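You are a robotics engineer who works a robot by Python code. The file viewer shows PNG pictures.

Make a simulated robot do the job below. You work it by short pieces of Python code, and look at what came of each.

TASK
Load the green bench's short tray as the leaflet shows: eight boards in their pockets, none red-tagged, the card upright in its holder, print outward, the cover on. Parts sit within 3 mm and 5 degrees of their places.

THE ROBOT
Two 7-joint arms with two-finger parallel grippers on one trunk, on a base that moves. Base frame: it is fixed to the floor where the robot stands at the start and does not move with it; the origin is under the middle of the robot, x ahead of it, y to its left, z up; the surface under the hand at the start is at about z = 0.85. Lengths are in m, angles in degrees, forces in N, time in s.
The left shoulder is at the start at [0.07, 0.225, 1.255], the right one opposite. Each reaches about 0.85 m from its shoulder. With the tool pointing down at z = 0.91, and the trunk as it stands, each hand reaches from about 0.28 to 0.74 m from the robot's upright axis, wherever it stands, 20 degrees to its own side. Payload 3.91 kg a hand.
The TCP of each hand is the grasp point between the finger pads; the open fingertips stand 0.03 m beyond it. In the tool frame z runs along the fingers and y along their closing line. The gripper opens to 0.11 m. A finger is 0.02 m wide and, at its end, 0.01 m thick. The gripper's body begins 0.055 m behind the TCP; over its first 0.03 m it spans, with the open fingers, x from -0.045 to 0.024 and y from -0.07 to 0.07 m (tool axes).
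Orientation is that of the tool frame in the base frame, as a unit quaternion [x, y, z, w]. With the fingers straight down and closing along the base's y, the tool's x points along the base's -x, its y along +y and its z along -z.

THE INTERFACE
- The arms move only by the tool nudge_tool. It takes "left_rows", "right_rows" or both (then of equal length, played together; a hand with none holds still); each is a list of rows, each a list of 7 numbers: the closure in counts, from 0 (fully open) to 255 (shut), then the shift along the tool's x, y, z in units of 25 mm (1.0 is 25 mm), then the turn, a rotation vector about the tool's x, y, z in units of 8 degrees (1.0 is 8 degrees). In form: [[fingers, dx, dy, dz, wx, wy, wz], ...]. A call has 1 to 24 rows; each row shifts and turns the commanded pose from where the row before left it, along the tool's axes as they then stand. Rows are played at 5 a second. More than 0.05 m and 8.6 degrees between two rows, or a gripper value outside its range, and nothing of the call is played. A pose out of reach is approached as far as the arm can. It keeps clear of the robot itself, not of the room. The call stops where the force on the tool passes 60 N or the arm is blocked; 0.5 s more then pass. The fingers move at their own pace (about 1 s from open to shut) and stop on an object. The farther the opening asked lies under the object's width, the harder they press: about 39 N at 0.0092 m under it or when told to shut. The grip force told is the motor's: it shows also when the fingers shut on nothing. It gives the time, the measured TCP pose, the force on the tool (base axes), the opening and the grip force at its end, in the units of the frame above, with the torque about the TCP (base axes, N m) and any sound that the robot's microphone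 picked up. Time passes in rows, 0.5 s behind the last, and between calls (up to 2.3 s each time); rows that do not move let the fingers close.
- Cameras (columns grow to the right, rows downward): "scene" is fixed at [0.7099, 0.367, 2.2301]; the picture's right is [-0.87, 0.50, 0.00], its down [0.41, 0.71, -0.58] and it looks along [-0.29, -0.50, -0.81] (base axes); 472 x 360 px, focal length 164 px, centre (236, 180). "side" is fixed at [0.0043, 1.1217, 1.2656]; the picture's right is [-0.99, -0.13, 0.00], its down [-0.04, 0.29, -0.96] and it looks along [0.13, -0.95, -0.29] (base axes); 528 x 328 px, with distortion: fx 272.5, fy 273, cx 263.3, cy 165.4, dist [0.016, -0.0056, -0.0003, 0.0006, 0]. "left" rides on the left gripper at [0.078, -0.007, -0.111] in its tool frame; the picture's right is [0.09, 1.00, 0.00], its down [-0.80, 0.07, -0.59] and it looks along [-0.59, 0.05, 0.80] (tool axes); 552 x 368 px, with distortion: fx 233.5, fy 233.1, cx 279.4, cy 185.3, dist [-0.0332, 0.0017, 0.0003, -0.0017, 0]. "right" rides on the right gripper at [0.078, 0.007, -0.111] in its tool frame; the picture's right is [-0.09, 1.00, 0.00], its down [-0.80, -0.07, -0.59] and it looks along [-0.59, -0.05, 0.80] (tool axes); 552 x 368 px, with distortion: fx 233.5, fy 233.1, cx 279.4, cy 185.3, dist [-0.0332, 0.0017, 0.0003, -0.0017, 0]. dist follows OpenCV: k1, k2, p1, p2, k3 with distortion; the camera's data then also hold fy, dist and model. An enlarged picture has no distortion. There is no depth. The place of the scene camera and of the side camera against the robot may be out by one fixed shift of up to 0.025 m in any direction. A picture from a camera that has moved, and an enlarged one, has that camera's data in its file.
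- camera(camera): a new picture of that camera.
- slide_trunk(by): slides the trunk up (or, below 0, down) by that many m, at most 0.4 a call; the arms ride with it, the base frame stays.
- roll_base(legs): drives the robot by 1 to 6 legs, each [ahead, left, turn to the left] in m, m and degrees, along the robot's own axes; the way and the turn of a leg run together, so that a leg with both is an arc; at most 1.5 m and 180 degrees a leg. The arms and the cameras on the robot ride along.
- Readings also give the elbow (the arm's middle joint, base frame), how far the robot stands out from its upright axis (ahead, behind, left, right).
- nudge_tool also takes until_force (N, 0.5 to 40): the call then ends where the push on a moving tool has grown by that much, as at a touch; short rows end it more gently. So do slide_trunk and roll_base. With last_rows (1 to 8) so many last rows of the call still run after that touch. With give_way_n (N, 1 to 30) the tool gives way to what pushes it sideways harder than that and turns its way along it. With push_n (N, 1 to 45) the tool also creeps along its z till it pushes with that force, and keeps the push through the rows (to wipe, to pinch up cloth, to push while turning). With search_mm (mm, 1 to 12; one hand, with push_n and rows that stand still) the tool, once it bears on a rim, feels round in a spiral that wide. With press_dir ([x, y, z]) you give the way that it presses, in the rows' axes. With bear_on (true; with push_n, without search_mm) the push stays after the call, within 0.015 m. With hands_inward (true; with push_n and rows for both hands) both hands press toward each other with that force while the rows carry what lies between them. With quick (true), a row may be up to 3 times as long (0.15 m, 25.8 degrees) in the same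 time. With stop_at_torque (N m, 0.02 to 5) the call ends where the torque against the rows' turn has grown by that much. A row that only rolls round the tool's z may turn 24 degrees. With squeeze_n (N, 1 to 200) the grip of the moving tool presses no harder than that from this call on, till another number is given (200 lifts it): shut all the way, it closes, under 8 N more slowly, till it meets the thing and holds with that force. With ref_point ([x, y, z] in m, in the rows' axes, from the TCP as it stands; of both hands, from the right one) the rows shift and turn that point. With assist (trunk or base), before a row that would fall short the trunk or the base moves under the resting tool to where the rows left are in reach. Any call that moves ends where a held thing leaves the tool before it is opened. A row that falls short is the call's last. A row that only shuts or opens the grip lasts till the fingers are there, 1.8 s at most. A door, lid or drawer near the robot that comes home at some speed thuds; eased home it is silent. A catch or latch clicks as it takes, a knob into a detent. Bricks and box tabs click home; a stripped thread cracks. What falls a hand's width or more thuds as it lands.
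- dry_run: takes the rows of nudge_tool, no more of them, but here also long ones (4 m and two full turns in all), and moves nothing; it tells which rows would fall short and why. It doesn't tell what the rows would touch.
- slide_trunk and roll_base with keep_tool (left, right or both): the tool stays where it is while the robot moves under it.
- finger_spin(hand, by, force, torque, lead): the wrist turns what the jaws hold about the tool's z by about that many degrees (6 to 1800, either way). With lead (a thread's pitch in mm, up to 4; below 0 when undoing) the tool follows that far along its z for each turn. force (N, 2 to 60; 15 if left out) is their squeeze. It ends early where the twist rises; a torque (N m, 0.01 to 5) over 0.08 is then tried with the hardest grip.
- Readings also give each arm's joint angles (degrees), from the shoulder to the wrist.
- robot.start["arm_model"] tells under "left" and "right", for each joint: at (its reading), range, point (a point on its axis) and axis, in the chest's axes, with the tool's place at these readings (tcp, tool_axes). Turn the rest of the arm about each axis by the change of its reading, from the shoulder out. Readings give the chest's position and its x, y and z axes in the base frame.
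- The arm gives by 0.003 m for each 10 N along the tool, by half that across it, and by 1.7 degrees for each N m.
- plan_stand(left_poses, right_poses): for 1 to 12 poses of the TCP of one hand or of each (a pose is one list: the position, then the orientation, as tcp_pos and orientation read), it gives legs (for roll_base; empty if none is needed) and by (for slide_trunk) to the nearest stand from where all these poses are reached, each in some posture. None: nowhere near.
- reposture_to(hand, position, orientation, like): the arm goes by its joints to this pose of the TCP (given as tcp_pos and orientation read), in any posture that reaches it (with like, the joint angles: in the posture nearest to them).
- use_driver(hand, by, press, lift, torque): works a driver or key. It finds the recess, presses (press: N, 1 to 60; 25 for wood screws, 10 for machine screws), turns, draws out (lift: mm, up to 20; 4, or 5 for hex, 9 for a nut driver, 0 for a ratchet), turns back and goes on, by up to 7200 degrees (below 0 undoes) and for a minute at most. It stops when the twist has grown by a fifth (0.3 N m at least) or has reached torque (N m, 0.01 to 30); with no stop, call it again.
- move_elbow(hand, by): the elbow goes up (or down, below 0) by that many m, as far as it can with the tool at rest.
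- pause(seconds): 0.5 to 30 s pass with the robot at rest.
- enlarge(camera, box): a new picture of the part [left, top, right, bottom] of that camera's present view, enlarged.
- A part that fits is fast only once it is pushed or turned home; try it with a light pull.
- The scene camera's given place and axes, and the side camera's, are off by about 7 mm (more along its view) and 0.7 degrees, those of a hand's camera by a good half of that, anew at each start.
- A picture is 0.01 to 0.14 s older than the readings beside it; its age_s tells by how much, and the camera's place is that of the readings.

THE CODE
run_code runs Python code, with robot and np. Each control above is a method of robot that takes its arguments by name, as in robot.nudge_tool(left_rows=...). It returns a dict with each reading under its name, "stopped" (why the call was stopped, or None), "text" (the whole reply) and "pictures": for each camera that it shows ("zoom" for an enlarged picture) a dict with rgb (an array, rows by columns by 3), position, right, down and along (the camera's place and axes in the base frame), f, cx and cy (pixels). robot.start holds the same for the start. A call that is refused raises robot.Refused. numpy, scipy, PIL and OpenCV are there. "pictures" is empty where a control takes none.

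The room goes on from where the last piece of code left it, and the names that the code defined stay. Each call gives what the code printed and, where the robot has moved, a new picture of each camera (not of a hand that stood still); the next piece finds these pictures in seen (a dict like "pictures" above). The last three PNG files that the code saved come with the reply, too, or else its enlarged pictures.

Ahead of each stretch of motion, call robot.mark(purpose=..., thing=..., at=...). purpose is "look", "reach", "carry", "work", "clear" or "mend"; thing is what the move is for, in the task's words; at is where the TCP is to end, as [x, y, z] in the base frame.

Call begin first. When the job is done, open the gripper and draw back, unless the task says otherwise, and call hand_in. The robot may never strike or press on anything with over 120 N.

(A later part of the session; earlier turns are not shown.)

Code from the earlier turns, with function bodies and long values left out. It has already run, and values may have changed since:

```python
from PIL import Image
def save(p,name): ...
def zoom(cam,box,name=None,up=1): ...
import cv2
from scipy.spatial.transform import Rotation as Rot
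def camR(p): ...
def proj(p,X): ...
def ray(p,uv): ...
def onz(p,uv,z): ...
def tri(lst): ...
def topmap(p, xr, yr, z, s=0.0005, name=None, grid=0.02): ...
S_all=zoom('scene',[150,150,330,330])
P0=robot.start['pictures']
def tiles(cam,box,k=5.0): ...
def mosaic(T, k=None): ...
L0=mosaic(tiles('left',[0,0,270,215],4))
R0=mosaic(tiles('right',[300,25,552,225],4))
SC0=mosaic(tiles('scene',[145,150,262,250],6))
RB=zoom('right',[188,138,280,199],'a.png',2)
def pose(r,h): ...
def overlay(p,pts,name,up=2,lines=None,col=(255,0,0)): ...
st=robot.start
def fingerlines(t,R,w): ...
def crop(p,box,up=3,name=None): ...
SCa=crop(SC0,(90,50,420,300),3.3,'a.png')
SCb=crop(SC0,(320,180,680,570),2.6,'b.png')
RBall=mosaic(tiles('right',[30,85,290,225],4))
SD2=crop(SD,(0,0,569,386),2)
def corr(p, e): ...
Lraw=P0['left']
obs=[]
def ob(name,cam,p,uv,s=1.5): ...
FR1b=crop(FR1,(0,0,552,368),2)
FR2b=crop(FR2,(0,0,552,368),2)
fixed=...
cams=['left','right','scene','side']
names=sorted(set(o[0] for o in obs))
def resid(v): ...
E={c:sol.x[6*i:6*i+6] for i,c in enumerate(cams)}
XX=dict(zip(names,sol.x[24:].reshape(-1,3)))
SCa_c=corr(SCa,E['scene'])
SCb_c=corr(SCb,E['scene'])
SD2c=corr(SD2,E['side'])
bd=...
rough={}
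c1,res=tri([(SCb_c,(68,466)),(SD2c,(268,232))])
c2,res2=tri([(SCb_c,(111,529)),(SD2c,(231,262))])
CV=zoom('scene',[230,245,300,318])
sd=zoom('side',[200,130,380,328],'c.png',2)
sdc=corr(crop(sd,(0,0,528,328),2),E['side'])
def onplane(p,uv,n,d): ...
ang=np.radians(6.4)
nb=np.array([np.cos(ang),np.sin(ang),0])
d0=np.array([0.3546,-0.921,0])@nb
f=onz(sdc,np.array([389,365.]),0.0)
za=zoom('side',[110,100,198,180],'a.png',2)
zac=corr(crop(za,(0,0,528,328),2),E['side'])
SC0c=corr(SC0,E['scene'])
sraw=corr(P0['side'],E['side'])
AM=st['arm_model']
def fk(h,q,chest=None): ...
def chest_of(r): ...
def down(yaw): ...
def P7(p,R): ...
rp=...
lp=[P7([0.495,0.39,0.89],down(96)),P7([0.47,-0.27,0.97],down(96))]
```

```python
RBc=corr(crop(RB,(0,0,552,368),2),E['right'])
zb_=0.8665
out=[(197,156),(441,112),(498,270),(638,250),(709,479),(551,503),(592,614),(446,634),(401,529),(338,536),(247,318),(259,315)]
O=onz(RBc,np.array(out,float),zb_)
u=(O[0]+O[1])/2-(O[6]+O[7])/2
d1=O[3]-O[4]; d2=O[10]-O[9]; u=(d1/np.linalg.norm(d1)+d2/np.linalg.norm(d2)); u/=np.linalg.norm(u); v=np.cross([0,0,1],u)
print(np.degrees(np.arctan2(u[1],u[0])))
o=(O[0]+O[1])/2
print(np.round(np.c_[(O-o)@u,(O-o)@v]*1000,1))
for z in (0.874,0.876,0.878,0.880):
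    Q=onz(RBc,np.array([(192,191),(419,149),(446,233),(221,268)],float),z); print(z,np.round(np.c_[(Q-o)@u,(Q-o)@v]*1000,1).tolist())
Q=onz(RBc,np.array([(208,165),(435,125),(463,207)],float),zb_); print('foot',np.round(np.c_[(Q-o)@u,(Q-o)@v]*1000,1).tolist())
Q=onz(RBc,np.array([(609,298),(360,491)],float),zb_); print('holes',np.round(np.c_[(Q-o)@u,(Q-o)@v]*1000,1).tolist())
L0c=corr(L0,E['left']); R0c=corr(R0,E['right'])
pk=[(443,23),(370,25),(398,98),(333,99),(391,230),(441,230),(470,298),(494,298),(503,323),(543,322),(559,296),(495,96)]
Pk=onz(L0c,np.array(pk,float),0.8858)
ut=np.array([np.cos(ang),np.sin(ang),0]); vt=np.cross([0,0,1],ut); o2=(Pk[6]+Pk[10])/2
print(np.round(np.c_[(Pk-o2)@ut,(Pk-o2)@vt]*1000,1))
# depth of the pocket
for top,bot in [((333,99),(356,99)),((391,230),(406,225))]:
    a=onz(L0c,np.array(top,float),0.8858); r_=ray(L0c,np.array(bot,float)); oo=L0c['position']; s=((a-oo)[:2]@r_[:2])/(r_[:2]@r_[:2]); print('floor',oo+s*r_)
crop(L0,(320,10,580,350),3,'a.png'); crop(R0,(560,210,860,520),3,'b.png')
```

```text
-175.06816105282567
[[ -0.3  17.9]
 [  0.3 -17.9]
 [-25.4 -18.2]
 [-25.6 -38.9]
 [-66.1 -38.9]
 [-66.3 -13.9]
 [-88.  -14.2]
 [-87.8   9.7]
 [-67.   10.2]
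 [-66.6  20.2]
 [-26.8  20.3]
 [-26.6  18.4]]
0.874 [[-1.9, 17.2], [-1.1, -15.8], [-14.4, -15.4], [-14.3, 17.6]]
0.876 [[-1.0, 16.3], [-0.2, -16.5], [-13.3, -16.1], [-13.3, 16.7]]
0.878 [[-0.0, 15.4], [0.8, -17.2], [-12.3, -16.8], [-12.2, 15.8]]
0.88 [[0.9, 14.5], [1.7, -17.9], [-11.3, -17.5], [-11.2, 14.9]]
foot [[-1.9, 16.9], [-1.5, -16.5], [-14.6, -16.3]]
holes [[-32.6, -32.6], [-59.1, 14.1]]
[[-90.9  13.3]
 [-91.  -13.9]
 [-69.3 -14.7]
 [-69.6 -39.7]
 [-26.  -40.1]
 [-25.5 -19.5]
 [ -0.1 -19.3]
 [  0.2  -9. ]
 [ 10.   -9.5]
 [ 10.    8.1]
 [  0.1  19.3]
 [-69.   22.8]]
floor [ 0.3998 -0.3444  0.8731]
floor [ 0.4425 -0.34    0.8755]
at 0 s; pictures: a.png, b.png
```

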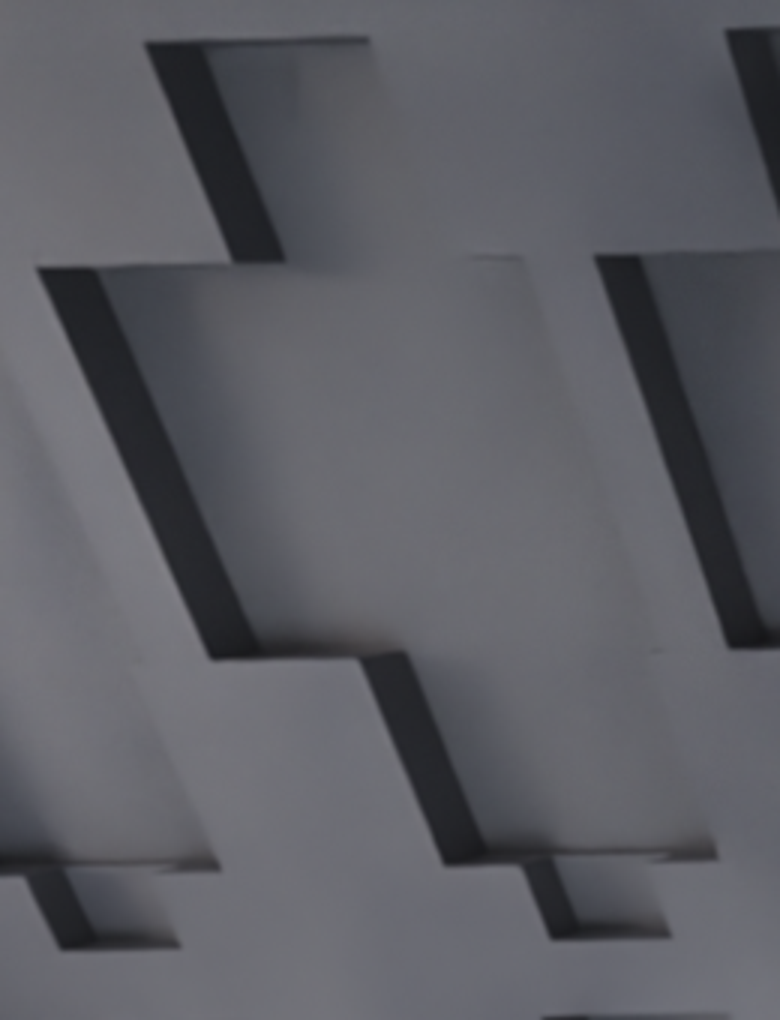

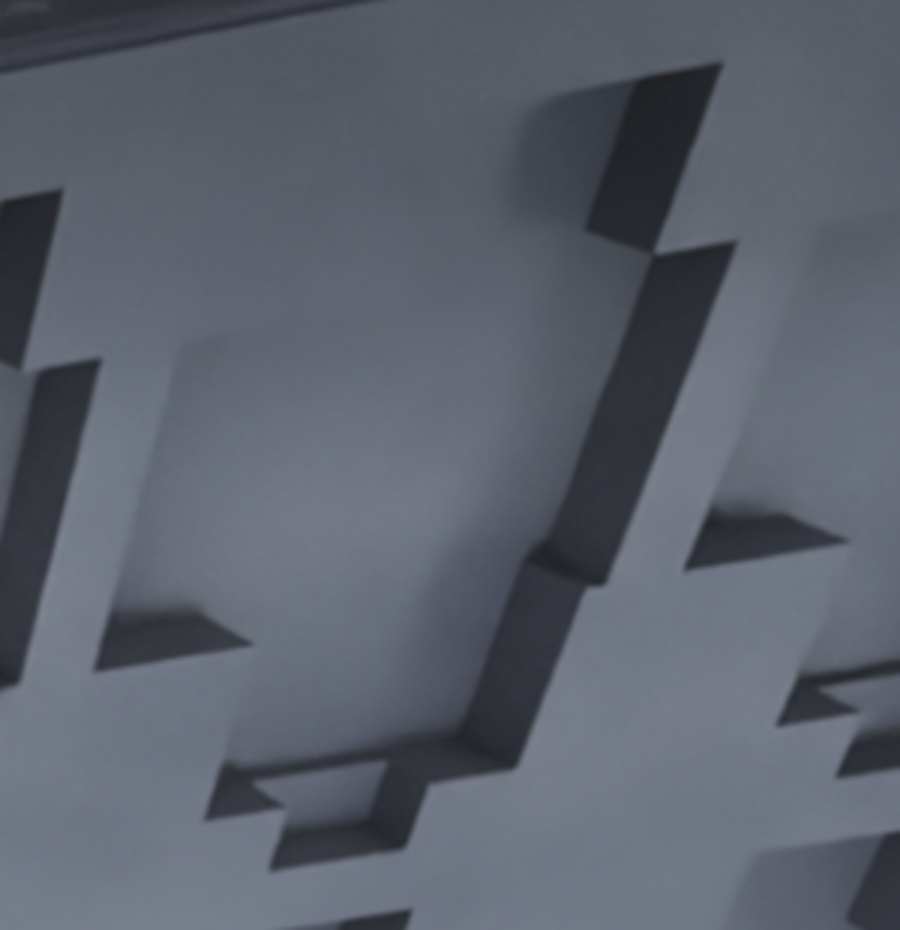

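```python
def rows_between(poses,t,R,g):
    # poses: list of (pos,Rot[,grip]); relative rows from commanded (t,R)
    rows=[]
    for P in poses:
        p,Q=P[0],P[1]; gg=P[2] if len(P)>2 else g
        d=R.inv().apply(np.asarray(p)-t)/0.025; w=np.degrees((R.inv()*Q).as_rotvec())/8
        rows.append([float(gg)]+list(map(float,d))+list(map(float,w))); t,R=np.asarray(p,float),Q
    return rows
def rel(stand,p,yaw):
    Rb=Rot.from_euler('z',stand[2],degrees=True)
    return Rb.inv().apply(np.asarray(p)-[stand[0],stand[1],0]),down(yaw-stand[2])
tR,RR=pose(st,'right')
for stand in [(0.16,-0.36,6),(0.14,-0.33,6)]:
    seq=[rel(stand,rough['B'][0]+[0,0,0.025],6),rel(stand,[0.58,-0.45,1.0],96),rel(stand,rough['H'][0]+[0,0,0.025],102),rel(stand,[0.58,-0.45,1.0],96),rel(stand,rough['G'][0]+[0,0,0.025],193),
         rel(stand,[0.58,-0.45,1.0],96),rel(stand,[0.555,-0.145,0.915],96),rel(stand,[0.445,-0.16,0.915],96),rel(stand,[0.47,-0.37,0.915],96)]
    d=robot.dry_run(right_rows=rows_between(seq,tR,RR,0)); print(stand,d['text']); print([k for k in d])
```

```text
(0.16, -0.36, 6) right hand would fall short: row 2, 3, 4, 5, 6, 7, 8, 9 (row 2: the arm would meet the other arm; short by 0.013 m and 4.0 degrees; another posture of the arm reaches the last pose; with assist the robot looks for a place from which the rows are in reach)
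['stopped', 'text', 'right hand would fall short', 'pictures']
(0.14, -0.33, 6) right hand would fall short: row 3, 4, 5, 6, 7, 8, 9 (row 3: joint 1, 2 at its end (1 is at the shoulder); short by 0.143 m and 3.0 degrees; another posture of the arm reaches the last pose; with assist the robot looks for a place from which the rows are in reach)
['stopped', 'text', 'right hand would fall short', 'pictures']
at 0 s; pictures: scene, side
```

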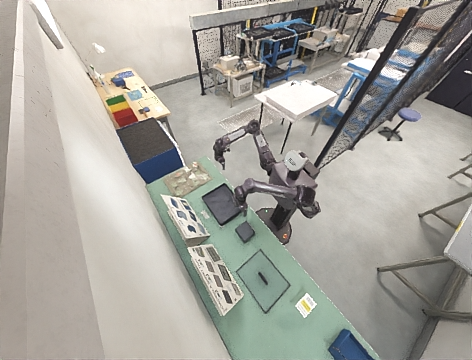

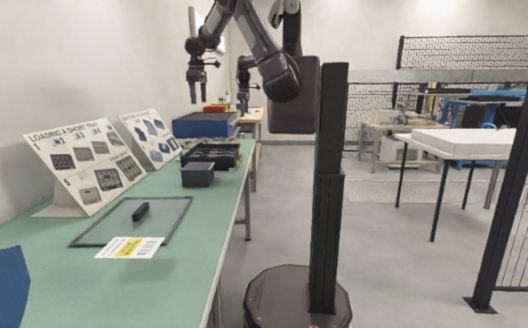

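```python
LIM=np.array(AM['right']['range'])
AX={h:np.array([np.array(a)/np.linalg.norm(a) for a in AM[h]['axis']]) for h in AM}
def skew(a): return np.array([[0,-a[2],a[1]],[a[2],0,-a[0]],[-a[1],a[0],0]])
KK={h:[skew(a) for a in AX[h]] for h in AM}; PP={h:np.array(AM[h]['point']) for h in AM}
def fkJ(h,q):
    m=AM[h]; Rm=np.eye(3); tm=np.zeros(3); pts=np.zeros((7,3)); ax=np.zeros((7,3))
    for i in range(7):
        p=PP[h][i]; pts[i]=Rm@p+tm; ax[i]=Rm@AX[h][i]; th=np.radians(q[i]-m['at'][i]); K=KK[h][i]
        Ri=np.eye(3)+np.sin(th)*K+(1-np.cos(th))*K@K
        tm=tm+Rm@(p-Ri@p); Rm=Rm@Ri
    t=Rm@np.array(m['tcp'])+tm; Rt=Rm@np.array(m['tool_axes']).T
    J=np.vstack([np.cross(ax,t-pts).T,ax.T])
    return t,Rt,pts,J
def margin(q): return np.minimum(q-LIM[:,0],LIM[:,1]-q)
def ik(h,p,R,q0,it=60,center=0.0,free7=True):
    q=np.array(q0,float); Rm=R.as_matrix()
    for k in range(it):
        t,Rt,pts,J=fkJ(h,q); M=Rm@Rt.T
        e=np.r_[p-t,Rot.from_matrix(M).as_rotvec()*0.3]; J=J.copy(); J[3:]*=0.3
        Ji=J.T@np.linalg.inv(J@J.T+1e-4*np.eye(6)); dq=np.degrees(Ji@e)
        if center and k<it-8:
            g=np.exp(-(q-LIM[:,0])/12)-np.exp(-(LIM[:,1]-q)/12); g[6]=0; g[3]*=0
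            dq+=(np.eye(7)-np.linalg.pinv(J)@J)@g*center
        n=np.abs(dq).max(); dq*=min(1,12/max(n,1e-9)); q=q+dq
        q[:6]=np.clip(q[:6],LIM[:6,0],LIM[:6,1])
        if not center and np.linalg.norm(e)<1e-5: break
    return q,np.linalg.norm(e),pts
rng=np.random.default_rng(0)
def allik(h,p,R,n=25):
    S=[]
    for i in range(n):
        q0=rng.uniform(LIM[:,0],LIM[:,1]); q,e,pts=ik(h,p,R,q0,it=70,center=25)
        q[6]=(q[6]+180)%360-180
        if e<1e-3 and not any(np.abs(q-s[0])[:6].max()<15 for s in S): S.append((q,pts[3]))
    return sorted(S,key=lambda s:-margin(s[0])[[0,1,2,4,5]].min())
cz=np.array([0.004,-0.003,1.255])
stand=(0.17,-0.36,6)
for nm,p,y in [('H',rough['H'][0]+[0,0,0.025],102),('A',rough['A'][0]+[0,0,0.025],95),('D',rough['D'][0]+[0,0,0.025],233),('far3',[0.555,-0.145,0.915],96),('near3',[0.445,-0.16,0.915],96),('near0',[0.47,-0.37,0.915],96),('near0up',[0.47,-0.37,1.0],96)]:
    pr,Rr=rel(stand,p,y); print(nm,pr)
    for q,el in allik('right',pr-cz,Rr)[:4]: print('   ',np.round(q),el+cz,round(margin(q)[[0,1,2,4,5]].min()))
```

```text
H [ 0.6245 -0.2825  0.901 ]
    [  93.   24. -123.   49.  -66.   23.   23.] [ 0.3521 -0.3297  1.2587] 18
    [  38.    3.    5.   64.   -1. -102. -101.] [ 0.2707 -0.2456  1.0328] 13
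    [  40.    5.   -4.   61.   31. -103. -126.] [ 0.2779 -0.2497  1.04  ] 12
    [  41.    3.   15.   60.  -38. -103.  -72.] [ 0.282  -0.2439  1.0434] 12
A [ 0.2543 -0.3146  0.901 ]
    [-26. 111.  -8. 140. -51. -13.  50.] [ 0.1345 -0.5058  1.342 ] 33
    [ 69.  92. -94. 138. -72. -18.  45.] [ 0.0805 -0.5254  1.2511] 12
    [-43.  85.  20. 138. -77. -19.  44.] [ 0.0705 -0.5245  1.2293] 7
    [ -34.    4.   11.  141.   29. -110. -124.] [-0.0798 -0.2508  0.9966] 5
D [ 0.3575 -0.4753  0.901 ]
    [ -26.  112.  -10.  107.  -49.    9. -114.] [ 0.1348 -0.5047  1.3453] 35
    [109.   2. 126. 107.  50.   9. -62.] [ 0.357  -0.2491  1.343 ] 21
    [  88.   90. -105.  103.  -73.   -4. -124.] [ 0.0894 -0.525   1.2506] 11
    [  59.   90.  -76.  103.  -73.   -4. -124.] [ 0.0894 -0.525   1.2506] 11
far3 [0.4054 0.1736 0.915 ]
    [  24.  -22.  -52.   76.   20. -109.  -54.] [ 0.1932 -0.0983  1.0126] 1
    [  95.  -23. -113.   65.  -69.   15.   90.] [ 0.3393 -0.0918  1.2721] 0
near3 [0.2944 0.1702 0.915 ]
    [  13.  -15.  -64.   94.   15. -114.  -39.] [ 0.1458 -0.1314  0.9804] 1
    [  97.  -22. -109.   87.  -68.    7.  109.] [ 0.34   -0.0945  1.2807] 1
near0 [ 0.2973 -0.0413  0.915 ]
    [ 106.   13. -121.  125.  -58.   -2.  107.] [ 0.357  -0.2767  1.3302] 26
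near0up [ 0.2973 -0.0413  1.    ]
    [ 124.   15. -118.  132.  -55.   14.  113.] [ 0.3175 -0.287   1.4154] 29
at 0 s; pictures: none, as the robot has not moved
```

```python
qE=np.array([100,30,-118,90,-62,10,60.])
tests={'H':(rough['H'][0]+[0,0,0.025],102),'G':(rough['G'][0]+[0,0,0.025],193),'A':(rough['A'][0]+[0,0,0.025],95),'D':(rough['D'][0]+[0,0,0.025],233),'far3':([0.555,-0.145,0.915],96),'near3':([0.445,-0.16,0.915],96),'near0':([0.47,-0.37,0.915],96),'card':([0.654,-0.267,0.92],96),'holder':([0.322,-0.2,0.92],96)}
def evalstand(stand,dz=0,verbose=False):
    out={}
    for nm,(p,y) in tests.items():
        pr,Rr=rel(stand,p,y); q,e,pts=ik('right',pr-cz-[0,0,dz],Rr,qE,it=40,center=20)
        m=min(margin(q)[[0,1,2,4,5]].min(),q[3]-25,144-q[3]) if e<1e-3 else -99
        out[nm]=m
        if verbose: print(nm,pr,np.round(q),round(m))
    return out
res=[]
for x in (0.10,0.14,0.18):
  for y in (-0.25,-0.30,-0.35):
    for th in (6,16,26):
        o=evalstand((x,y,th)); mb=min(v for k,v in o.items() if k not in('card','holder')); res.append((mb,x,y,th,o))
res.sort(key=lambda r:-r[0])
for r in res[:12]: print(round(r[0]),r[1:4],{k:round(v) for k,v in r[4].items()})
```

```text
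9 (0.14, -0.3, 16) {'H': 17, 'G': 16, 'A': 10, 'D': 13, 'far3': 23, 'near3': 21, 'near0': 9, 'card': 22, 'holder': 13}
9 (0.1, -0.35, 26) {'H': 16, 'G': 15, 'A': 9, 'D': 18, 'far3': 22, 'near3': 24, 'near0': 13, 'card': 20, 'holder': 20}
8 (0.18, -0.3, 6) {'H': 18, 'G': 18, 'A': 8, 'D': 11, 'far3': 11, 'near3': 9, 'near0': 10, 'card': 23, 'holder': 2}
8 (0.1, -0.3, 26) {'H': 16, 'G': 15, 'A': 14, 'D': 19, 'far3': 23, 'near3': 25, 'near0': 8, 'card': 19, 'holder': 15}
6 (0.14, -0.35, 16) {'H': 17, 'G': 17, 'A': 6, 'D': 13, 'far3': 15, 'near3': 14, 'near0': 14, 'card': 22, 'holder': 8}
6 (0.18, -0.25, 6) {'H': 17, 'G': 17, 'A': 14, 'D': 11, 'far3': 20, 'near3': 16, 'near0': 6, 'card': 23, 'holder': 7}
6 (0.1, -0.25, 26) {'H': 8, 'G': 13, 'A': 19, 'D': 19, 'far3': 22, 'near3': 24, 'near0': 6, 'card': 18, 'holder': 6}
5 (0.14, -0.25, 16) {'H': 16, 'G': 16, 'A': 16, 'D': 13, 'far3': 24, 'near3': 25, 'near0': 5, 'card': 21, 'holder': 11}
3 (0.14, -0.35, 26) {'H': 16, 'G': 14, 'A': 3, 'D': 23, 'far3': 23, 'near3': 24, 'near0': 7, 'card': 21, 'holder': 14}
3 (0.18, -0.3, 16) {'H': 17, 'G': 15, 'A': 5, 'D': 17, 'far3': 23, 'near3': 18, 'near0': 3, 'card': 22, 'holder': 7}
2 (0.14, -0.3, 26) {'H': 16, 'G': 14, 'A': 8, 'D': 23, 'far3': 23, 'near3': 25, 'near0': 2, 'card': 20, 'holder': 14}
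2 (0.18, -0.35, 6) {'H': 18, 'G': 18, 'A': 5, 'D': 11, 'far3': 2, 'near3': 2, 'near0': 16, 'card': 22, 'holder': -99}
at 0 s; pictures: none, as the robot has not moved
```

```python
qEL=np.array([100,30,-118,90,-62,10,-60.])
for stand in [(0.11,-0.29,21),(0.11,-0.32,22),(0.12,-0.27,18)]:
    print(stand); evalstand(stand,verbose=True)
    for nm,p,y in [('cover',[0.495,0.39,0.89],96),('cover up',[0.49,0.35,1.0],96),('on tray',[0.47,-0.27,0.97],96),('wait',[0.35,0.15,1.1],96)]:
        pr,Rr=rel(stand,p,y); q,e,pts=ik('left',pr-cz,Rr,qEL,it=50,center=20); print('  L',nm,pr,np.round(q),round(e,4))
```

```text
(0.11, -0.29, 21)
H [ 0.5611 -0.5214  0.901 ] [  90.   44. -123.   38.  -68.   26.    8.] 13
G [ 0.4947 -0.5873  0.901 ] [  92.   58. -122.   47.  -68.   21.  -89.] 16
A [ 0.1952 -0.4565  0.901 ] [ 58. 119. -93. 130. -57.  -7.  24.] 14
D [ 0.2532 -0.6385  0.901 ] [  78.  105. -100.   86.  -69.    5. -141.] 15
far3 [ 0.4674 -0.0241  0.915 ] [ 102.   10. -121.   91.  -61.   12.   96.] 23
near3 [0.3593 0.0013 0.915 ] [ 105.    7. -120.  110.  -59.    5.  115.] 25
near0 [ 0.3074 -0.2037  0.915 ] [ 103.   55. -124.  135.  -68.  -10.   90.] 9
card [ 0.5161 -0.1735  0.92  ] [ 102.   30. -123.   90.  -64.   11.   74.] 20
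holder [0.2302 0.008  0.92  ] [ 107.   -2. -116.  128.  -59.   -2.  140.] 16
  L cover [0.6031 0.4969 0.89  ] [  83.   27. -140.   17.  -62.   47. -190.] 0.0
  L cover up [0.5841 0.4613 1.    ] [ 107.   41. -131.   50.  -75.   29. -187.] 0.0
  L on tray [ 0.3433 -0.1103  0.97  ] [ 112.  -11. -113.   98.  -60.   18.  -86.] 0.0
  L wait [0.3817 0.3248 1.1   ] [ 154.   65. -143.  122.  -84.   24. -148.] 0.0094
(0.11, -0.32, 22)
H [ 0.5631 -0.5033  0.901 ] [  91.   45. -123.   43.  -68.   24.   13.] 16
G [ 0.4956 -0.5681  0.901 ] [  93.   60. -121.   53.  -68.   18.  -85.] 16
A [ 0.1984 -0.432   0.901 ] [ 59. 117. -93. 133. -58.  -9.  29.] 11
D [ 0.2533 -0.615   0.901 ] [  76.  107.  -98.   92.  -68.    3. -136.] 16
far3 [ 0.4782 -0.0044  0.915 ] [ 101.    6. -121.   86.  -61.   14.   96.] 23
near3 [0.3705 0.0229 0.915 ] [ 104.    4. -119.  105.  -59.    7.  115.] 25
near0 [ 0.3151 -0.1812  0.915 ] [ 104.   49. -124.  133.  -66.   -9.   96.] 11
card [ 0.5242 -0.1546  0.92  ] [ 102.   27. -123.   87.  -63.   12.   76.] 21
holder [0.2415 0.0318 0.92  ] [ 106.   -4. -115.  123.  -59.    0.  139.] 19
  L cover [0.6229 0.5141 0.89  ] [  81.   25. -147.   11.  -38.   66. -169.] 0.1005
  L cover up [0.6033 0.4789 1.    ] [ 101.   33. -135.   33.  -76.   37. -196.] 0.0
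  L on tray [ 0.3525 -0.0885  0.97  ] [ 113.   -7. -114.  101.  -59.   18.  -88.] 0.0
  L wait [0.3986 0.3459 1.1   ] [ 153.   64. -144.  117.  -84.   23. -155.] 0.0104
(0.12, -0.27, 18)
H [ 0.5719 -0.5072  0.901 ] [  90.   41. -124.   37.  -68.   27.    7.] 12
G [ 0.5091 -0.5766  0.901 ] [  92.   55. -122.   45.  -68.   22.  -91.] 16
A [ 0.2031 -0.4616  0.901 ] [ 59. 118. -92. 128. -58.  -6.  21.] 16
D [ 0.2706 -0.6403  0.901 ] [  83.  102. -102.   83.  -71.    4. -144.] 13
far3 [ 0.4523 -0.0155  0.915 ] [ 103.    9. -121.   93.  -61.   11.   96.] 23
near3 [0.3431 0.0042 0.915 ] [ 105.    7. -119.  112.  -59.    4.  115.] 25
near0 [ 0.302  -0.2033  0.915 ] [ 103.   55. -124.  136.  -68.  -11.   88.] 8
card [ 0.5088 -0.1622  0.92  ] [ 103.   29. -123.   91.  -63.   11.   73.] 21
holder [0.2137 0.0042 0.92  ] [ 106.   -3. -116.  130.  -59.   -3.  140.] 14
  L cover [0.5606 0.5118 0.89  ] [  89.   44. -122.   40.  -67.   24. -191.] 0.0
  L cover up [0.5435 0.4753 1.    ] [ 112.   52. -130.   63.  -76.   22. -182.] 0.0
  L on tray [ 0.3329 -0.1082  0.97  ] [ 113.  -10. -112.  100.  -60.   18.  -81.] 0.0
  L wait [0.3485 0.3284 1.1   ] [ 164.   70. -147.  129.  -84.   24. -145.] 0.0371
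at 0 s; pictures: none, as the robot has not moved
```

```python
th=np.radians(20); V=np.array([[np.sin(th)/th,-(1-np.cos(th))/th],[(1-np.cos(th))/th,np.sin(th)/th]])
al=np.linalg.solve(V,[0.11,-0.285]); print(al)
robot.mark(purpose='reach',thing='boards',at=[0.619,-0.667,1.108])
r=robot.roll_base(legs=[[float(al[0]),float(al[1]),20.0]]); print(r['text'])
S1=r
```

```text
[ 0.0591 -0.3013]
time: 3.0
left_tcp_pos: [0.538, -0.1674, 1.2084]
left_orientation: [-0.172, 0.985, 0.002, -0.001]
left_wrist_force: [0.3, 0.3, -0.1]
left_moment: [-0.01, -0.02, 0.0]
left_width: 0.1099
left_grasp_force: 0.1
left_joint angles: [152.9, -1.8, -127.9, 92.6, -45.1, 61.0, -172.1]
left_elbow: [0.2436, -0.02, 1.5167]
right_tcp_pos: [0.6157, -0.6643, 1.1084]
right_orientation: [-0.17, 0.985, 0.001, -0.003]
right_wrist_force: [-0.2, -0.1, 0.1]
right_moment: [0.0, 0.0, 0.01]
right_width: 0.1102
right_grasp_force: 0.0
right_joint angles: [10.7, 124.8, -20.1, 103.8, -74.1, 31.4, 98.8]
right_elbow: [0.3234, -0.7093, 1.4198]
trunk travel left (down, up): [-0.75, 0.19]
robot x, y, heading: [0.1083, -0.2829, 19.9]
stands out: [0.488, 0.265, 0.286, 0.603]
chest position: [0.1133, -0.2842, 1.2547]
chest axes: [[0.9409, 0.3386, -0.0031], [-0.3386, 0.9409, 0.0028], [0.0039, -0.0016, 1.0]]
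at 3 s; pictures: scene, right, left, side
```

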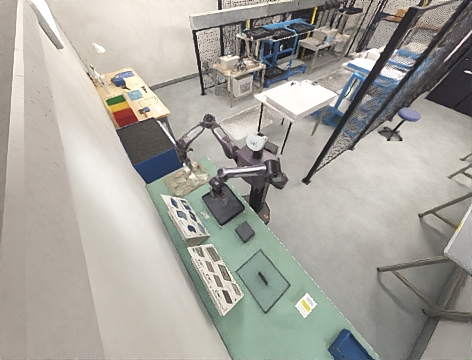

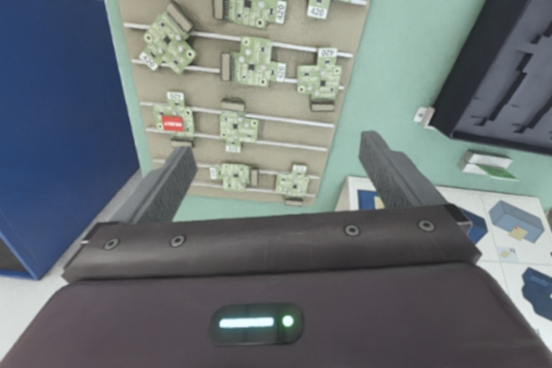

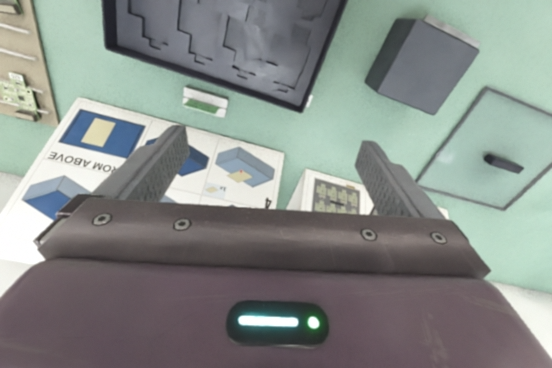

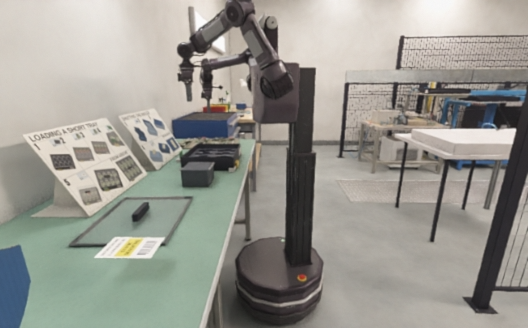

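```python
R1=mosaic(tiles('right',[115,0,375,215],5)); save(R1,'a.png')
R1b=mosaic(tiles('right',[400,0,552,215],4)); save(R1b,'b.png')
L1=mosaic(tiles('left',[95,0,355,130],4)); save(L1,'c.png')
for h,p in (('right',R1),('left',L1)):
    t,R=pose(S1,h); print(R.inv().apply(p['position']-t), R.inv().apply(camR(p)).ravel())
t,R=pose(st,'left'); p=L0; print(R.inv().apply(p['position']-t), R.inv().apply(camR(p)).ravel())
print(S1['right_orientation'],S1['right_tcp_pos'])
```

```text
[ 0.0804  0.0065 -0.1099] [-0.0853  0.9964  0.0006 -0.8003 -0.0681 -0.5956 -0.5934 -0.0513  0.8033]
[ 0.0787 -0.0074 -0.1109] [ 0.0876  0.9961  0.0028 -0.8025  0.0722 -0.5922 -0.5902  0.0496  0.8058]
[ 0.0775 -0.0076 -0.1102] [ 0.0876  0.9962  0.0025 -0.8017  0.072  -0.5934 -0.5913  0.05    0.805 ]
[-0.17, 0.985, 0.001, -0.003] [0.6157, -0.6643, 1.1084]
at 3 s; pictures: a.png, b.png, c.png
```

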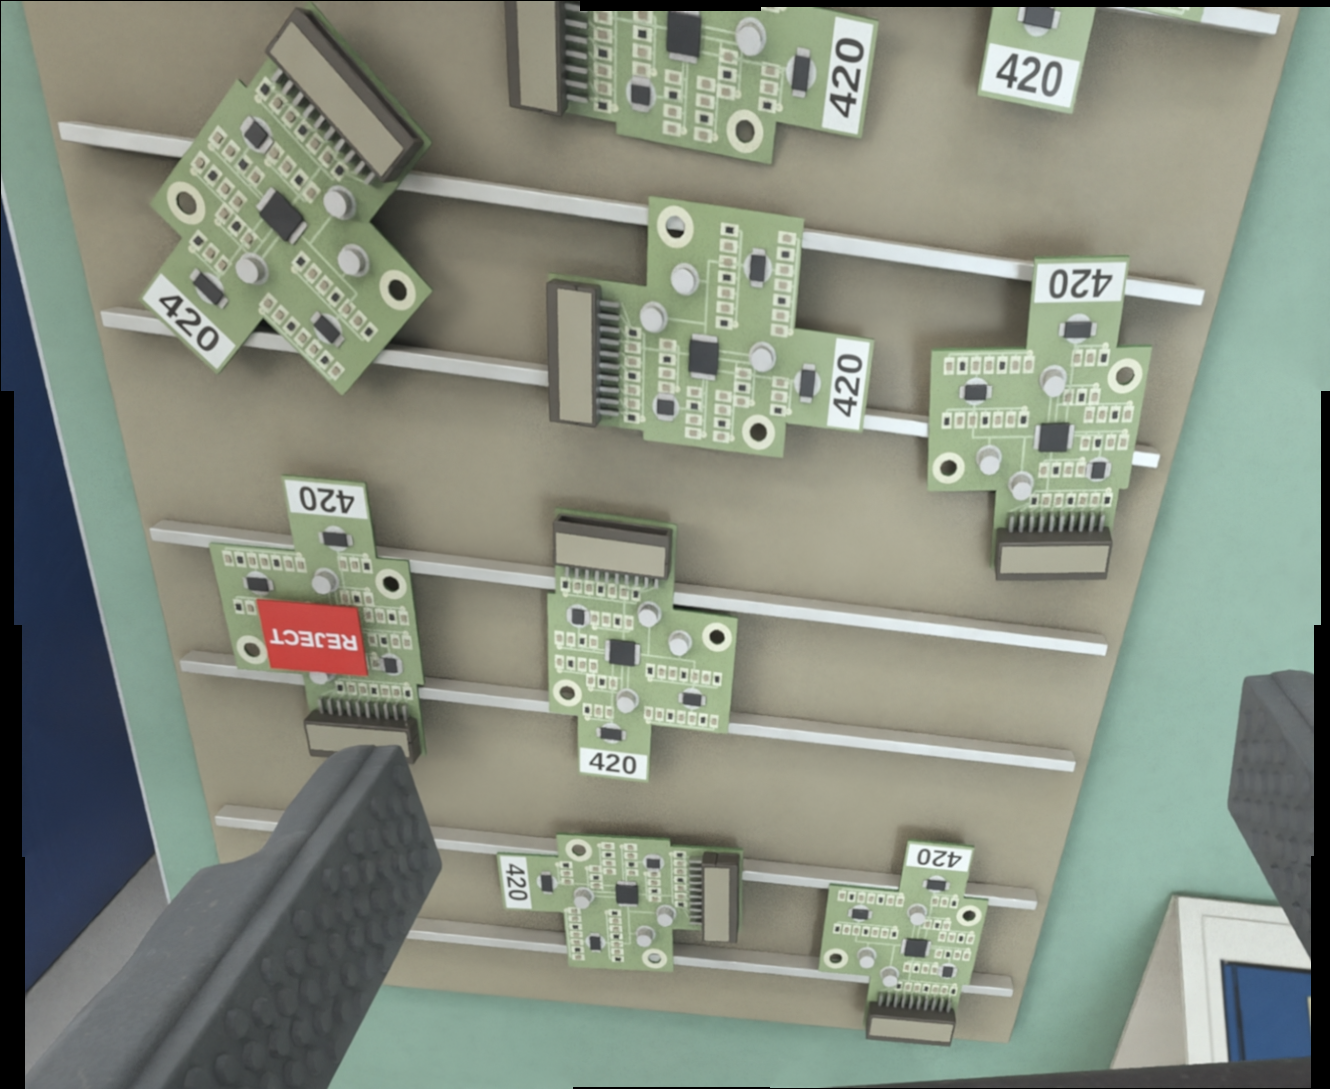

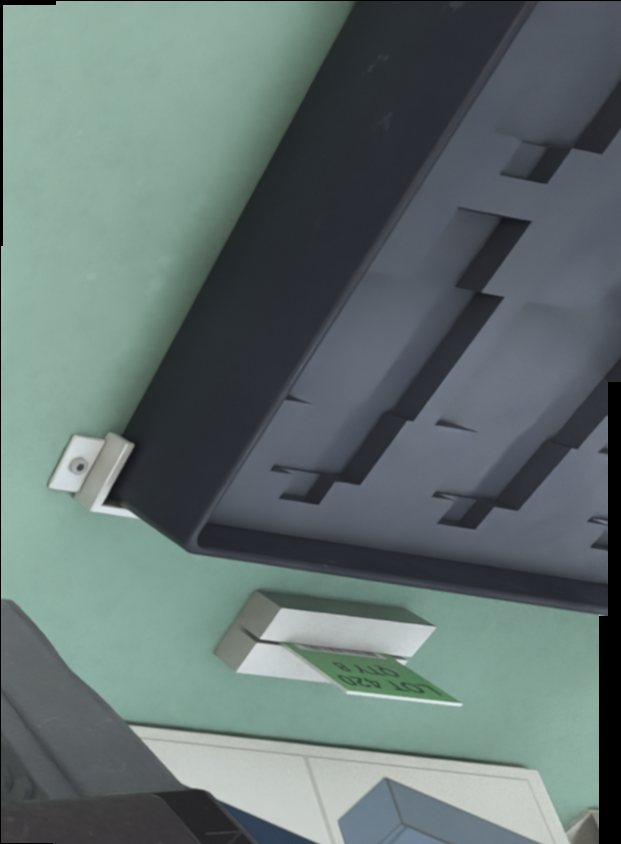

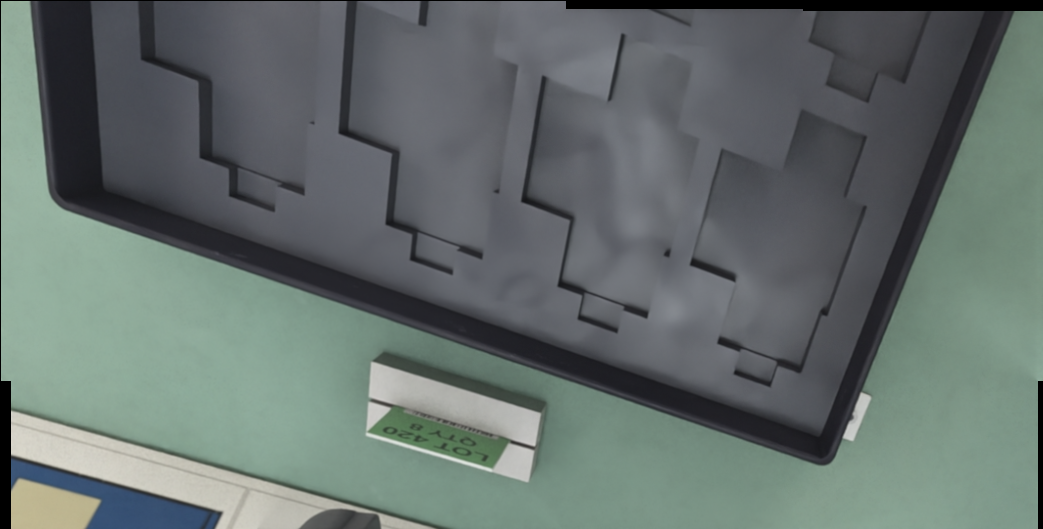

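```python
PAR={}; PRI={}; FAC={}
def addpar(n,v,sig=None):
    PAR[n]=np.array(v,float)
    if sig is not None: PRI[n]=(np.array(v,float),np.ones(len(PAR[n]))*np.array(sig,float))
def solve(free=None,it=6,facs=None,c=2.0,cov=False):
    F=[FAC[k] for k in (facs if facs is not None else FAC)]
    used=set(n for f in F for n in f[0])
    free=[n for n in (free if free is not None else PAR) if n in used]
    F=[f for f in F if any(n in free for n in f[0])]
    off={}; N=0
    for n in free: off[n]=N; N+=len(PAR[n])
    for k in range(it):
        H=np.zeros((N,N)); g=np.zeros(N); cost=0
        for names_,fn in F:
            vals=[PAR[n] for n in names_]; r0=fn(*vals); cols=[]; idx=[]
            for i,n in enumerate(names_):
                if n not in off: continue
                for j in range(len(vals[i])):
                    v=vals[i].copy(); v[j]+=1e-6; vv=list(vals); vv[i]=v
                    cols.append((fn(*vv)-r0)/1e-6); idx.append(off[n]+j)
            J=np.array(cols).T; w=1/(1+(r0/c)**2) if k>0 else 1/np.sqrt(1+(r0/c)**2)
            H[np.ix_(idx,idx)]+=J.T@(J*w[:,None]); g[idx]+=J.T@(w*r0); cost+=(w*r0**2).sum()
        for n in free:
            if n in PRI:
                m,s=PRI[n]; i=np.arange(off[n],off[n]+len(m)); H[i,i]+=1/s**2; g[i]+=(PAR[n]-m)/s**2
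        d=-np.linalg.solve(H+1e-3*np.eye(N),g)
        for n in free: PAR[n]=PAR[n]+d[off[n]:off[n]+len(PAR[n])]
        if np.abs(d).max()<2e-6: break
    if cov:
        C=np.sqrt(np.diag(np.linalg.inv(H+1e-3*np.eye(N)))); return {n:C[off[n]:off[n]+len(PAR[n])] for n in free}
    return cost
def rv(w): return cv2.Rodrigues(np.asarray(w,float))[0]
def ortho(p):
    if '_C' not in p:
        U,_,Vt=np.linalg.svd(camR(p)); p['_C']=U@Vt
    return p['_C']
def cpose(p,e,n):
    C=ortho(p); e=e+n
    return np.asarray(p['position'])+e[3:6]@C, rv(e[:3]).T@C
def pj(p,e,n,X):
    o,C=cpose(p,e,n); c=(X-o)@C.T
    return np.stack([p['f']*c[...,0]/c[...,2]+p['cx'],p['f']*c[...,1]/c[...,2]+p['cy']],-1)
def tag(p,cam,stop):
    p['cam']=cam; p['stop']='n_%s_%s'%(cam,stop) if cam in('left','right') else 'n_fix'
    if p['stop'] not in PAR: addpar(p['stop'],np.zeros(6),[0.0015]*3+[0.0006]*3 if cam in('left','right') else 1e-6)
    return p
def C_(p):
    q={k:v for k,v in p.items() if k!='_C'}; o,C=cpose(p,PAR['e_'+p['cam']],PAR[p['stop']]); q['position']=o; q['right'],q['down'],q['along']=C; return q
for c in cams:
    addpar('e_'+c,np.zeros(6),[0.005]*3+[0.003,0.003,0.006] if c in('left','right') else [0.01]*3+[0.016,0.016,0.02]); PAR['e_'+c]=E[c].copy()
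def objT(b): # x,y,z,yaw,pitch,roll
    return b[:3], Rot.from_euler('ZYX',b[3:6]).as_matrix()
def objT(b):
    cz_,sz=np.cos(b[3]),np.sin(b[3]); cy,sy=np.cos(b[4]),np.sin(b[4]); cx,sx=np.cos(b[5]),np.sin(b[5])
    return b[:3],np.array([[cz_*cy,cz_*sy*sx-sz*cx,cz_*sy*cx+sz*sx],[sz*cy,sz*sy*sx+cz_*cx,sz*sy*cx-cz_*sx],[-sy,cy*sx,cy*cx]])
def W(b,L): t,R=objT(b); return t+np.asarray(L)@R.T
addpar('bs',[1.0],0.02)
def f_pts(key,p,obj,L,uv,s,scale='bs'):
    L=np.array(L,float); uv=np.array(uv,float)
    FAC[key]=(['e_'+p['cam'],p['stop'],obj,scale],lambda e,n,b,k:((pj(p,e,n,W(b,L*k[0]))-uv)/s).ravel())
def f_free(key,p,name,uv,s):
    uv=np.array(uv,float); FAC[key]=(['e_'+p['cam'],p['stop'],name],lambda e,n,X:(pj(p,e,n,X)-uv)/s)
BP={'H1':(-32.6,-32.6),'H2':(-59.1,14.1),'t1':(-88,-14),'t2':(-88,10),'w1':(-66.3,-39),'w0':(-25.5,-39),'n1':(-66.6,20.3),'n0':(-26.7,20.3),'e1':(0,-18),'e2':(0,18)}
OUT=np.array([(0,18),(0,-18),(-25.5,-18),(-25.5,-39),(-66.3,-39),(-66.3,-14),(-88,-14),(-88,10),(-66.6,10),(-66.6,20.3),(-26.7,20.3),(-26.7,18),(0,18)])/1000; OUT=np.c_[OUT,np.zeros(len(OUT))]
def L3(ks): return np.array([list(BP[k])+[0] for k in ks])/1000
tag(R1,'right',1); tag(R1b,'right',1); tag(L1,'left',1)
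RB2=crop(RB,(0,0,552,368),2)
for p in (R0,RBall,RB2,FR1b,FR2b): tag(p,'right',0)
tag(L0,'left',0)
for p in (SCa,SCb,SC0,CV): tag(p,'scene',0)
tag(SD2,'side',0)
man={'C':dict(H1=(675,227),H2=(758,432),t1=(873,339),t2=(864,431),w1=(804,219),w0=(650,197),n1=(783,456)),
'D':dict(H1=(397,290),H2=(186,203),t1=(217,372),t2=(141,298),w1=(342,393),w0=(430,292),n1=(150,204)),
'E':dict(H1=(948,468),H2=(1124,376),t1=(1034,259),t2=(1129,257),w1=(931,350),w0=(928,490),n1=(1152,346)),
'F':dict(H1=(717,637),H2=(567,692),t1=(648,780),t2=(580,774),w1=(728,733),w0=(738,616)),
'G':dict(H1=(654,958),H2=(578,850),t1=(503,906),t2=(498,853),w1=(568,967),w0=(673,971),n1=(557,835)),
'H':dict(H1=(835,958),H2=(969,915),t1=(908,842),t2=(974,846),w1=(829,885),w0=(819,970),n1=(988,897)),
'B':dict(H2=(745,131),t1=(879,19),t2=(863,138),n1=(772,164),n0=(616,133)),
'A':dict(t1=(1073,113),t2=(979,97))}
for k,(a,yaw) in rough.items():
    y=np.radians(yaw); addpar('b'+k,[a[0]+0.008*np.cos(y),a[1]+0.008*np.sin(y),0.866,y,0,0],[0.05,0.05,0.05,1,0.3,0.3])
    f_pts('man'+k,R1,'b'+k,L3(man[k]),list(man[k].values()),1.5)
mA=dict(H1=(609,298),H2=(360,491),t1=(592,614),t2=(446,634),w1=(709,479),w0=(638,250),n1=(338,536),e1=(441,112),e2=(197,156))
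f_pts('manA0',RB2,'bA',L3(mA),list(mA.values()),3)
mB=dict(H2=(704,466),t1=(738,423),t2=(755,452)); f_pts('manB0',RBall,'bB',L3(mB),list(mB.values()),1.5)
mH=dict(H2=(235,781),t1=(163,745),t2=(198,743)); f_pts('manHL',L0,'bH',L3(mH),list(mH.values()),1.5)
for n in names:
    addpar('p_'+n,XX[n])
Lraw_u=dict(Lraw); 
for i,(n,c,p,uv,s) in enumerate(obs):
    if p is Lraw: continue
    f_free('o%d'%i,p,'p_'+n,uv,s)
def f_fix(key,p,X,uv,s):
    uv=np.array(uv,float); X=np.array(X); FAC[key]=(['e_'+p['cam'],p['stop']],lambda e,n:(pj(p,e,n,X)-uv)/s)
for i,(c,p,uv,Xf,s) in enumerate(fixed): f_fix('fing%d'%i,p,Xf,uv,s*1.5)
solve(free=['b'+k for k in rough],it=12); print(solve(it=8))
def showpar(ns):
    for n in ns:
        v=PAR[n]
        if n[0] in 'en' and len(v)==6 and n[1]=='_': print(n,np.round(np.degrees(v[:3]),2),np.round(v[3:]*1000,1))
        elif len(v)==6: print(n,v[:3],np.round(np.degrees(v[3:]),1))
        else: print(n,v)
showpar([n for n in PAR if not n.startswith('p_')])
overlay(C_(R1),[],'a.png',1,[W(PAR['b'+k],OUT*PAR['bs'][0]) for k in rough])
```

```text
56.68815698143415
e_left [0.04 0.23 0.16] [ 2.3  3.4 11.2]
e_right [-0.18 -0.03 -0.12] [1.8 1.9 6.1]
e_scene [-0.5   0.23 -0.05] [-0.4 10.   3.2]
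e_side [ 0.03 -0.12  0.38] [-6.2  2.6 23.3]
bs [0.9947]
n_right_1 [-0.03 -0.01  0.01] [-0.   0.1  0.1]
n_left_1 [0. 0. 0.] [0. 0. 0.]
n_right_0 [ 0.01  0.   -0.02] [ 0.1 -0.  -0. ]
n_left_0 [0.   0.02 0.01] [0.1 0.1 0.1]
n_fix [-0.  0.  0.] [-0.  0.  0.]
bA [ 0.4456 -0.6476  0.8678] [-174.8    0.2   -0.1]
bB [ 0.5467 -0.763   0.867 ] [-85.2  -1.9 -13.5]
bC [ 0.6169 -0.7448  0.8602] [-82.5   4.    0.3]
bD [ 0.5687 -0.795   0.8613] [143.7  -0.1   1.5]
bE [ 0.6405 -0.5895  0.8584] [15.8 13.5  1.8]
bF [ 0.6565 -0.7209  0.8674] [-173.6   -0.3    1. ]
bG [ 0.7784 -0.6569  0.8694] [99.7 -0.4  1.2]
bH [ 0.8275 -0.5795  0.866 ] [ 7.6  0.1 -0.7]
at 3 s; pictures: a.png
```

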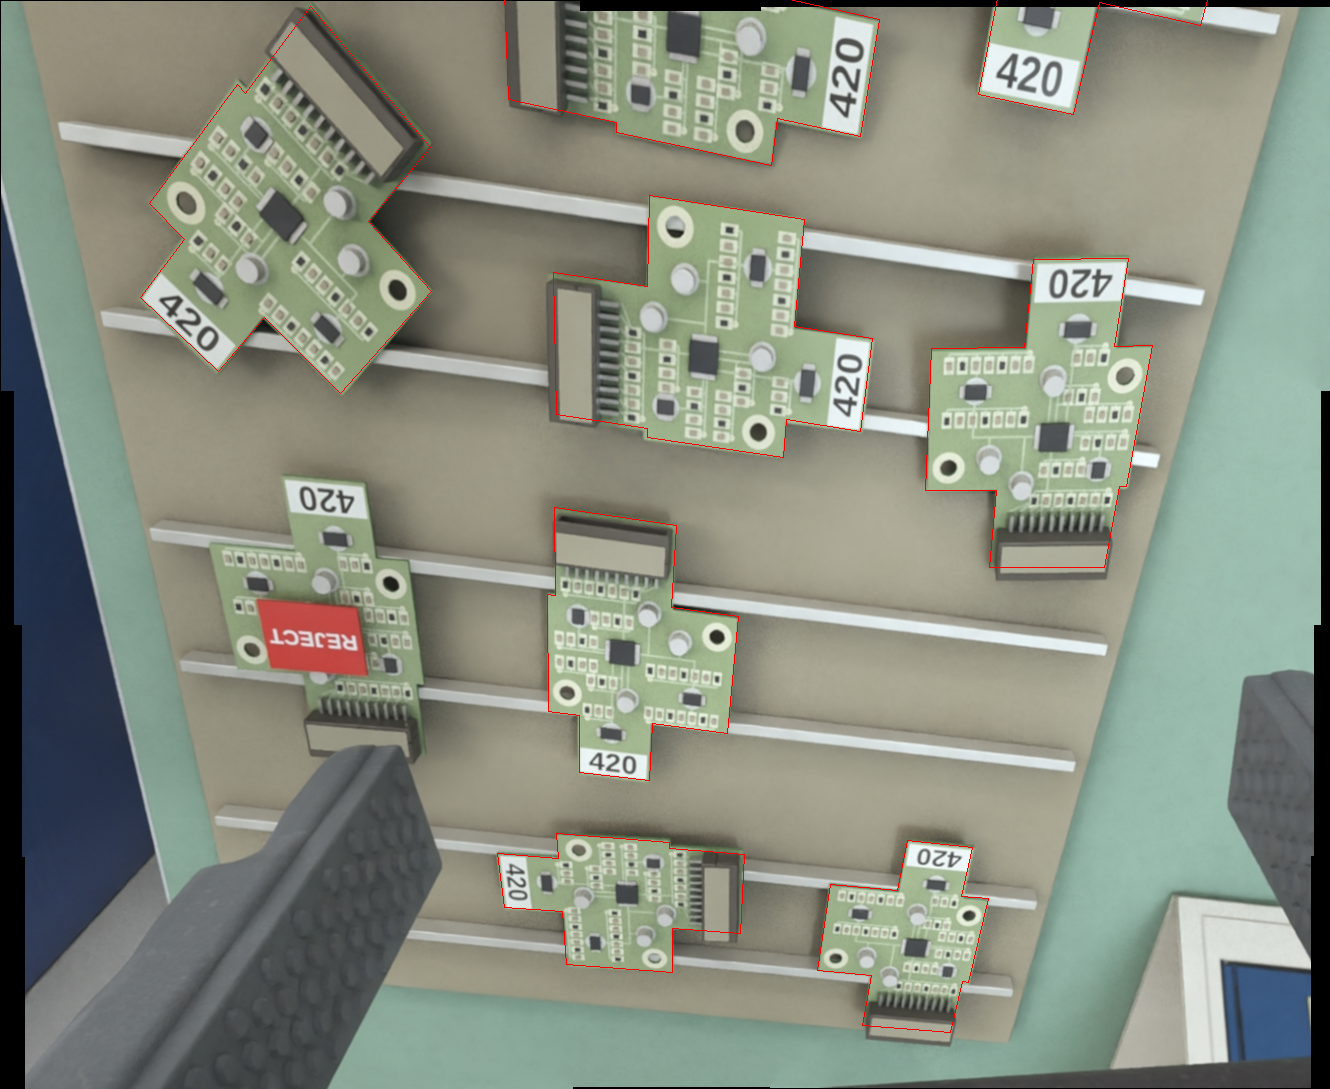

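```python
TS=0.000125; TU0,TV0=0.006,0.026; TH,TWd=int(0.100/TS),int(0.071/TS)
def tcoord(u,v): return (TV0-v)/TS,(TU0-u)/TS   # col,row
def rect(p,b,h=0.0,k=None):
    k=PAR['bs'][0] if k is None else k
    U,Vv=np.meshgrid(TU0-np.arange(TH)*TS,TV0-np.arange(TWd)*TS,indexing='ij')
    X=W(b,np.stack([U,Vv,np.full_like(U,h)],-1)*k); uv=pj(p,PAR['e_'+p['cam']],PAR[p['stop']],X).astype(np.float32)
    im=cv2.remap(np.asarray(p['rgb']).astype(np.uint8),uv[...,0],uv[...,1],cv2.INTER_CUBIC)
    return im
# level the flat boards for the template
for k in 'ACDFGH':
    FAC['lev'+k]=(['b'+k,'zrail'],lambda b,z:np.array([(b[2]-z[0])/0.0003,b[4]/0.003,b[5]/0.003]))
addpar('zrail',[0.866],0.01)
# board shape as unknowns
keys=list(BP); addpar('shape',np.array([BP[k] for k in keys]).ravel()/1000,0.0005)
def f_shape(key,p,obj,d,s):
    idx=[keys.index(k) for k in d]; uv=np.array(list(d.values()),float)
    FAC[key]=(['e_'+p['cam'],p['stop'],obj,'bs','shape'],lambda e,n,b,k,sh:((pj(p,e,n,W(b,np.c_[sh.reshape(-1,2)[idx],np.zeros(len(idx))]*k[0]))-uv)/s).ravel())
for k in man: f_shape('man'+k,R1,'b'+k,man[k],1.0)
f_shape('manA0',RB2,'bA',mA,2.5); f_shape('manB0',RBall,'bB',mB,1.5); f_shape('manHL',L0,'bH',mH,1.5)
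print(solve(it=8)); showpar([n for n in PAR if not n.startswith('p_')]); print(dict(zip(keys,np.round(PAR['shape'].reshape(-1,2)*1000*PAR['bs'][0],1).tolist())))
ims=[rect(R1,PAR['b'+k]) for k in 'CDEF']; ims2=[rect(R1,PAR['b'+k]) for k in 'BGH']+[rect(RB2,PAR['bA'])]
Image.fromarray(np.hstack(ims)).resize((1700,600)).save('a.png'); Image.fromarray(np.hstack(ims2)).resize((1700,600)).save('b.png')
```

```text
56.99462630298829
e_left [0.09 0.13 0.12] [ 2.5  3.3 11.3]
e_right [-0.07 -0.09 -0.13] [1.8 2.3 6.2]
e_scene [-0.52  0.27  0.03] [-0.9  9.1  4.6]
e_side [ 0.09 -0.07  0.38] [-7.5  3.9 25. ]
bs [0.9939]
n_right_1 [-0.03 -0.03 -0.02] [-0.1  0.2  0. ]
n_left_1 [0. 0. 0.] [0. 0. 0.]
n_right_0 [0.02 0.02 0.01] [ 0.2 -0.1  0.1]
n_left_0 [0.01 0.01 0.01] [0.1 0.1 0.1]
n_fix [-0.  0.  0.] [-0.  0.  0.]
bA [ 0.4454 -0.6478  0.8671] [-174.9    0.1   -0. ]
bB [ 0.5463 -0.7636  0.8649] [-85.4  -1.1  -9.9]
bC [ 0.6162 -0.7455  0.8669] [-82.8  -0.   -0. ]
bD [ 0.5673 -0.7938  0.8669] [143.9  -0.1  -0. ]
bE [ 0.6404 -0.59    0.8599] [16.  13.   2.9]
bF [ 0.6564 -0.7216  0.867 ] [-173.6    0.     0. ]
bG [ 0.7793 -0.6579  0.867 ] [100.   0.   0.]
bH [ 0.827  -0.5802  0.867 ] [ 7.7 -0.  -0. ]
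zrail [0.867]
shape [-0.0328 -0.0328 -0.0589  0.0141 -0.0879 -0.0137 -0.0885  0.0101 -0.0659 -0.0391 -0.0259 -0.0387 -0.0666  0.0199 -0.0265  0.0204  0.0002 -0.018  -0.0001
  0.018 ]
{'H1': [-32.6, -32.6], 'H2': [-58.6, 14.0], 't1': [-87.4, -13.6], 't2': [-87.9, 10.0], 'w1': [-65.5, -38.9], 'w0': [-25.7, -38.5], 'n1': [-66.2, 19.8], 'n0': [-26.4, 20.3], 'e1': [0.2, -17.9], 'e2': [-0.1, 17.9]}
at 3 s; pictures: a.png, b.png
```

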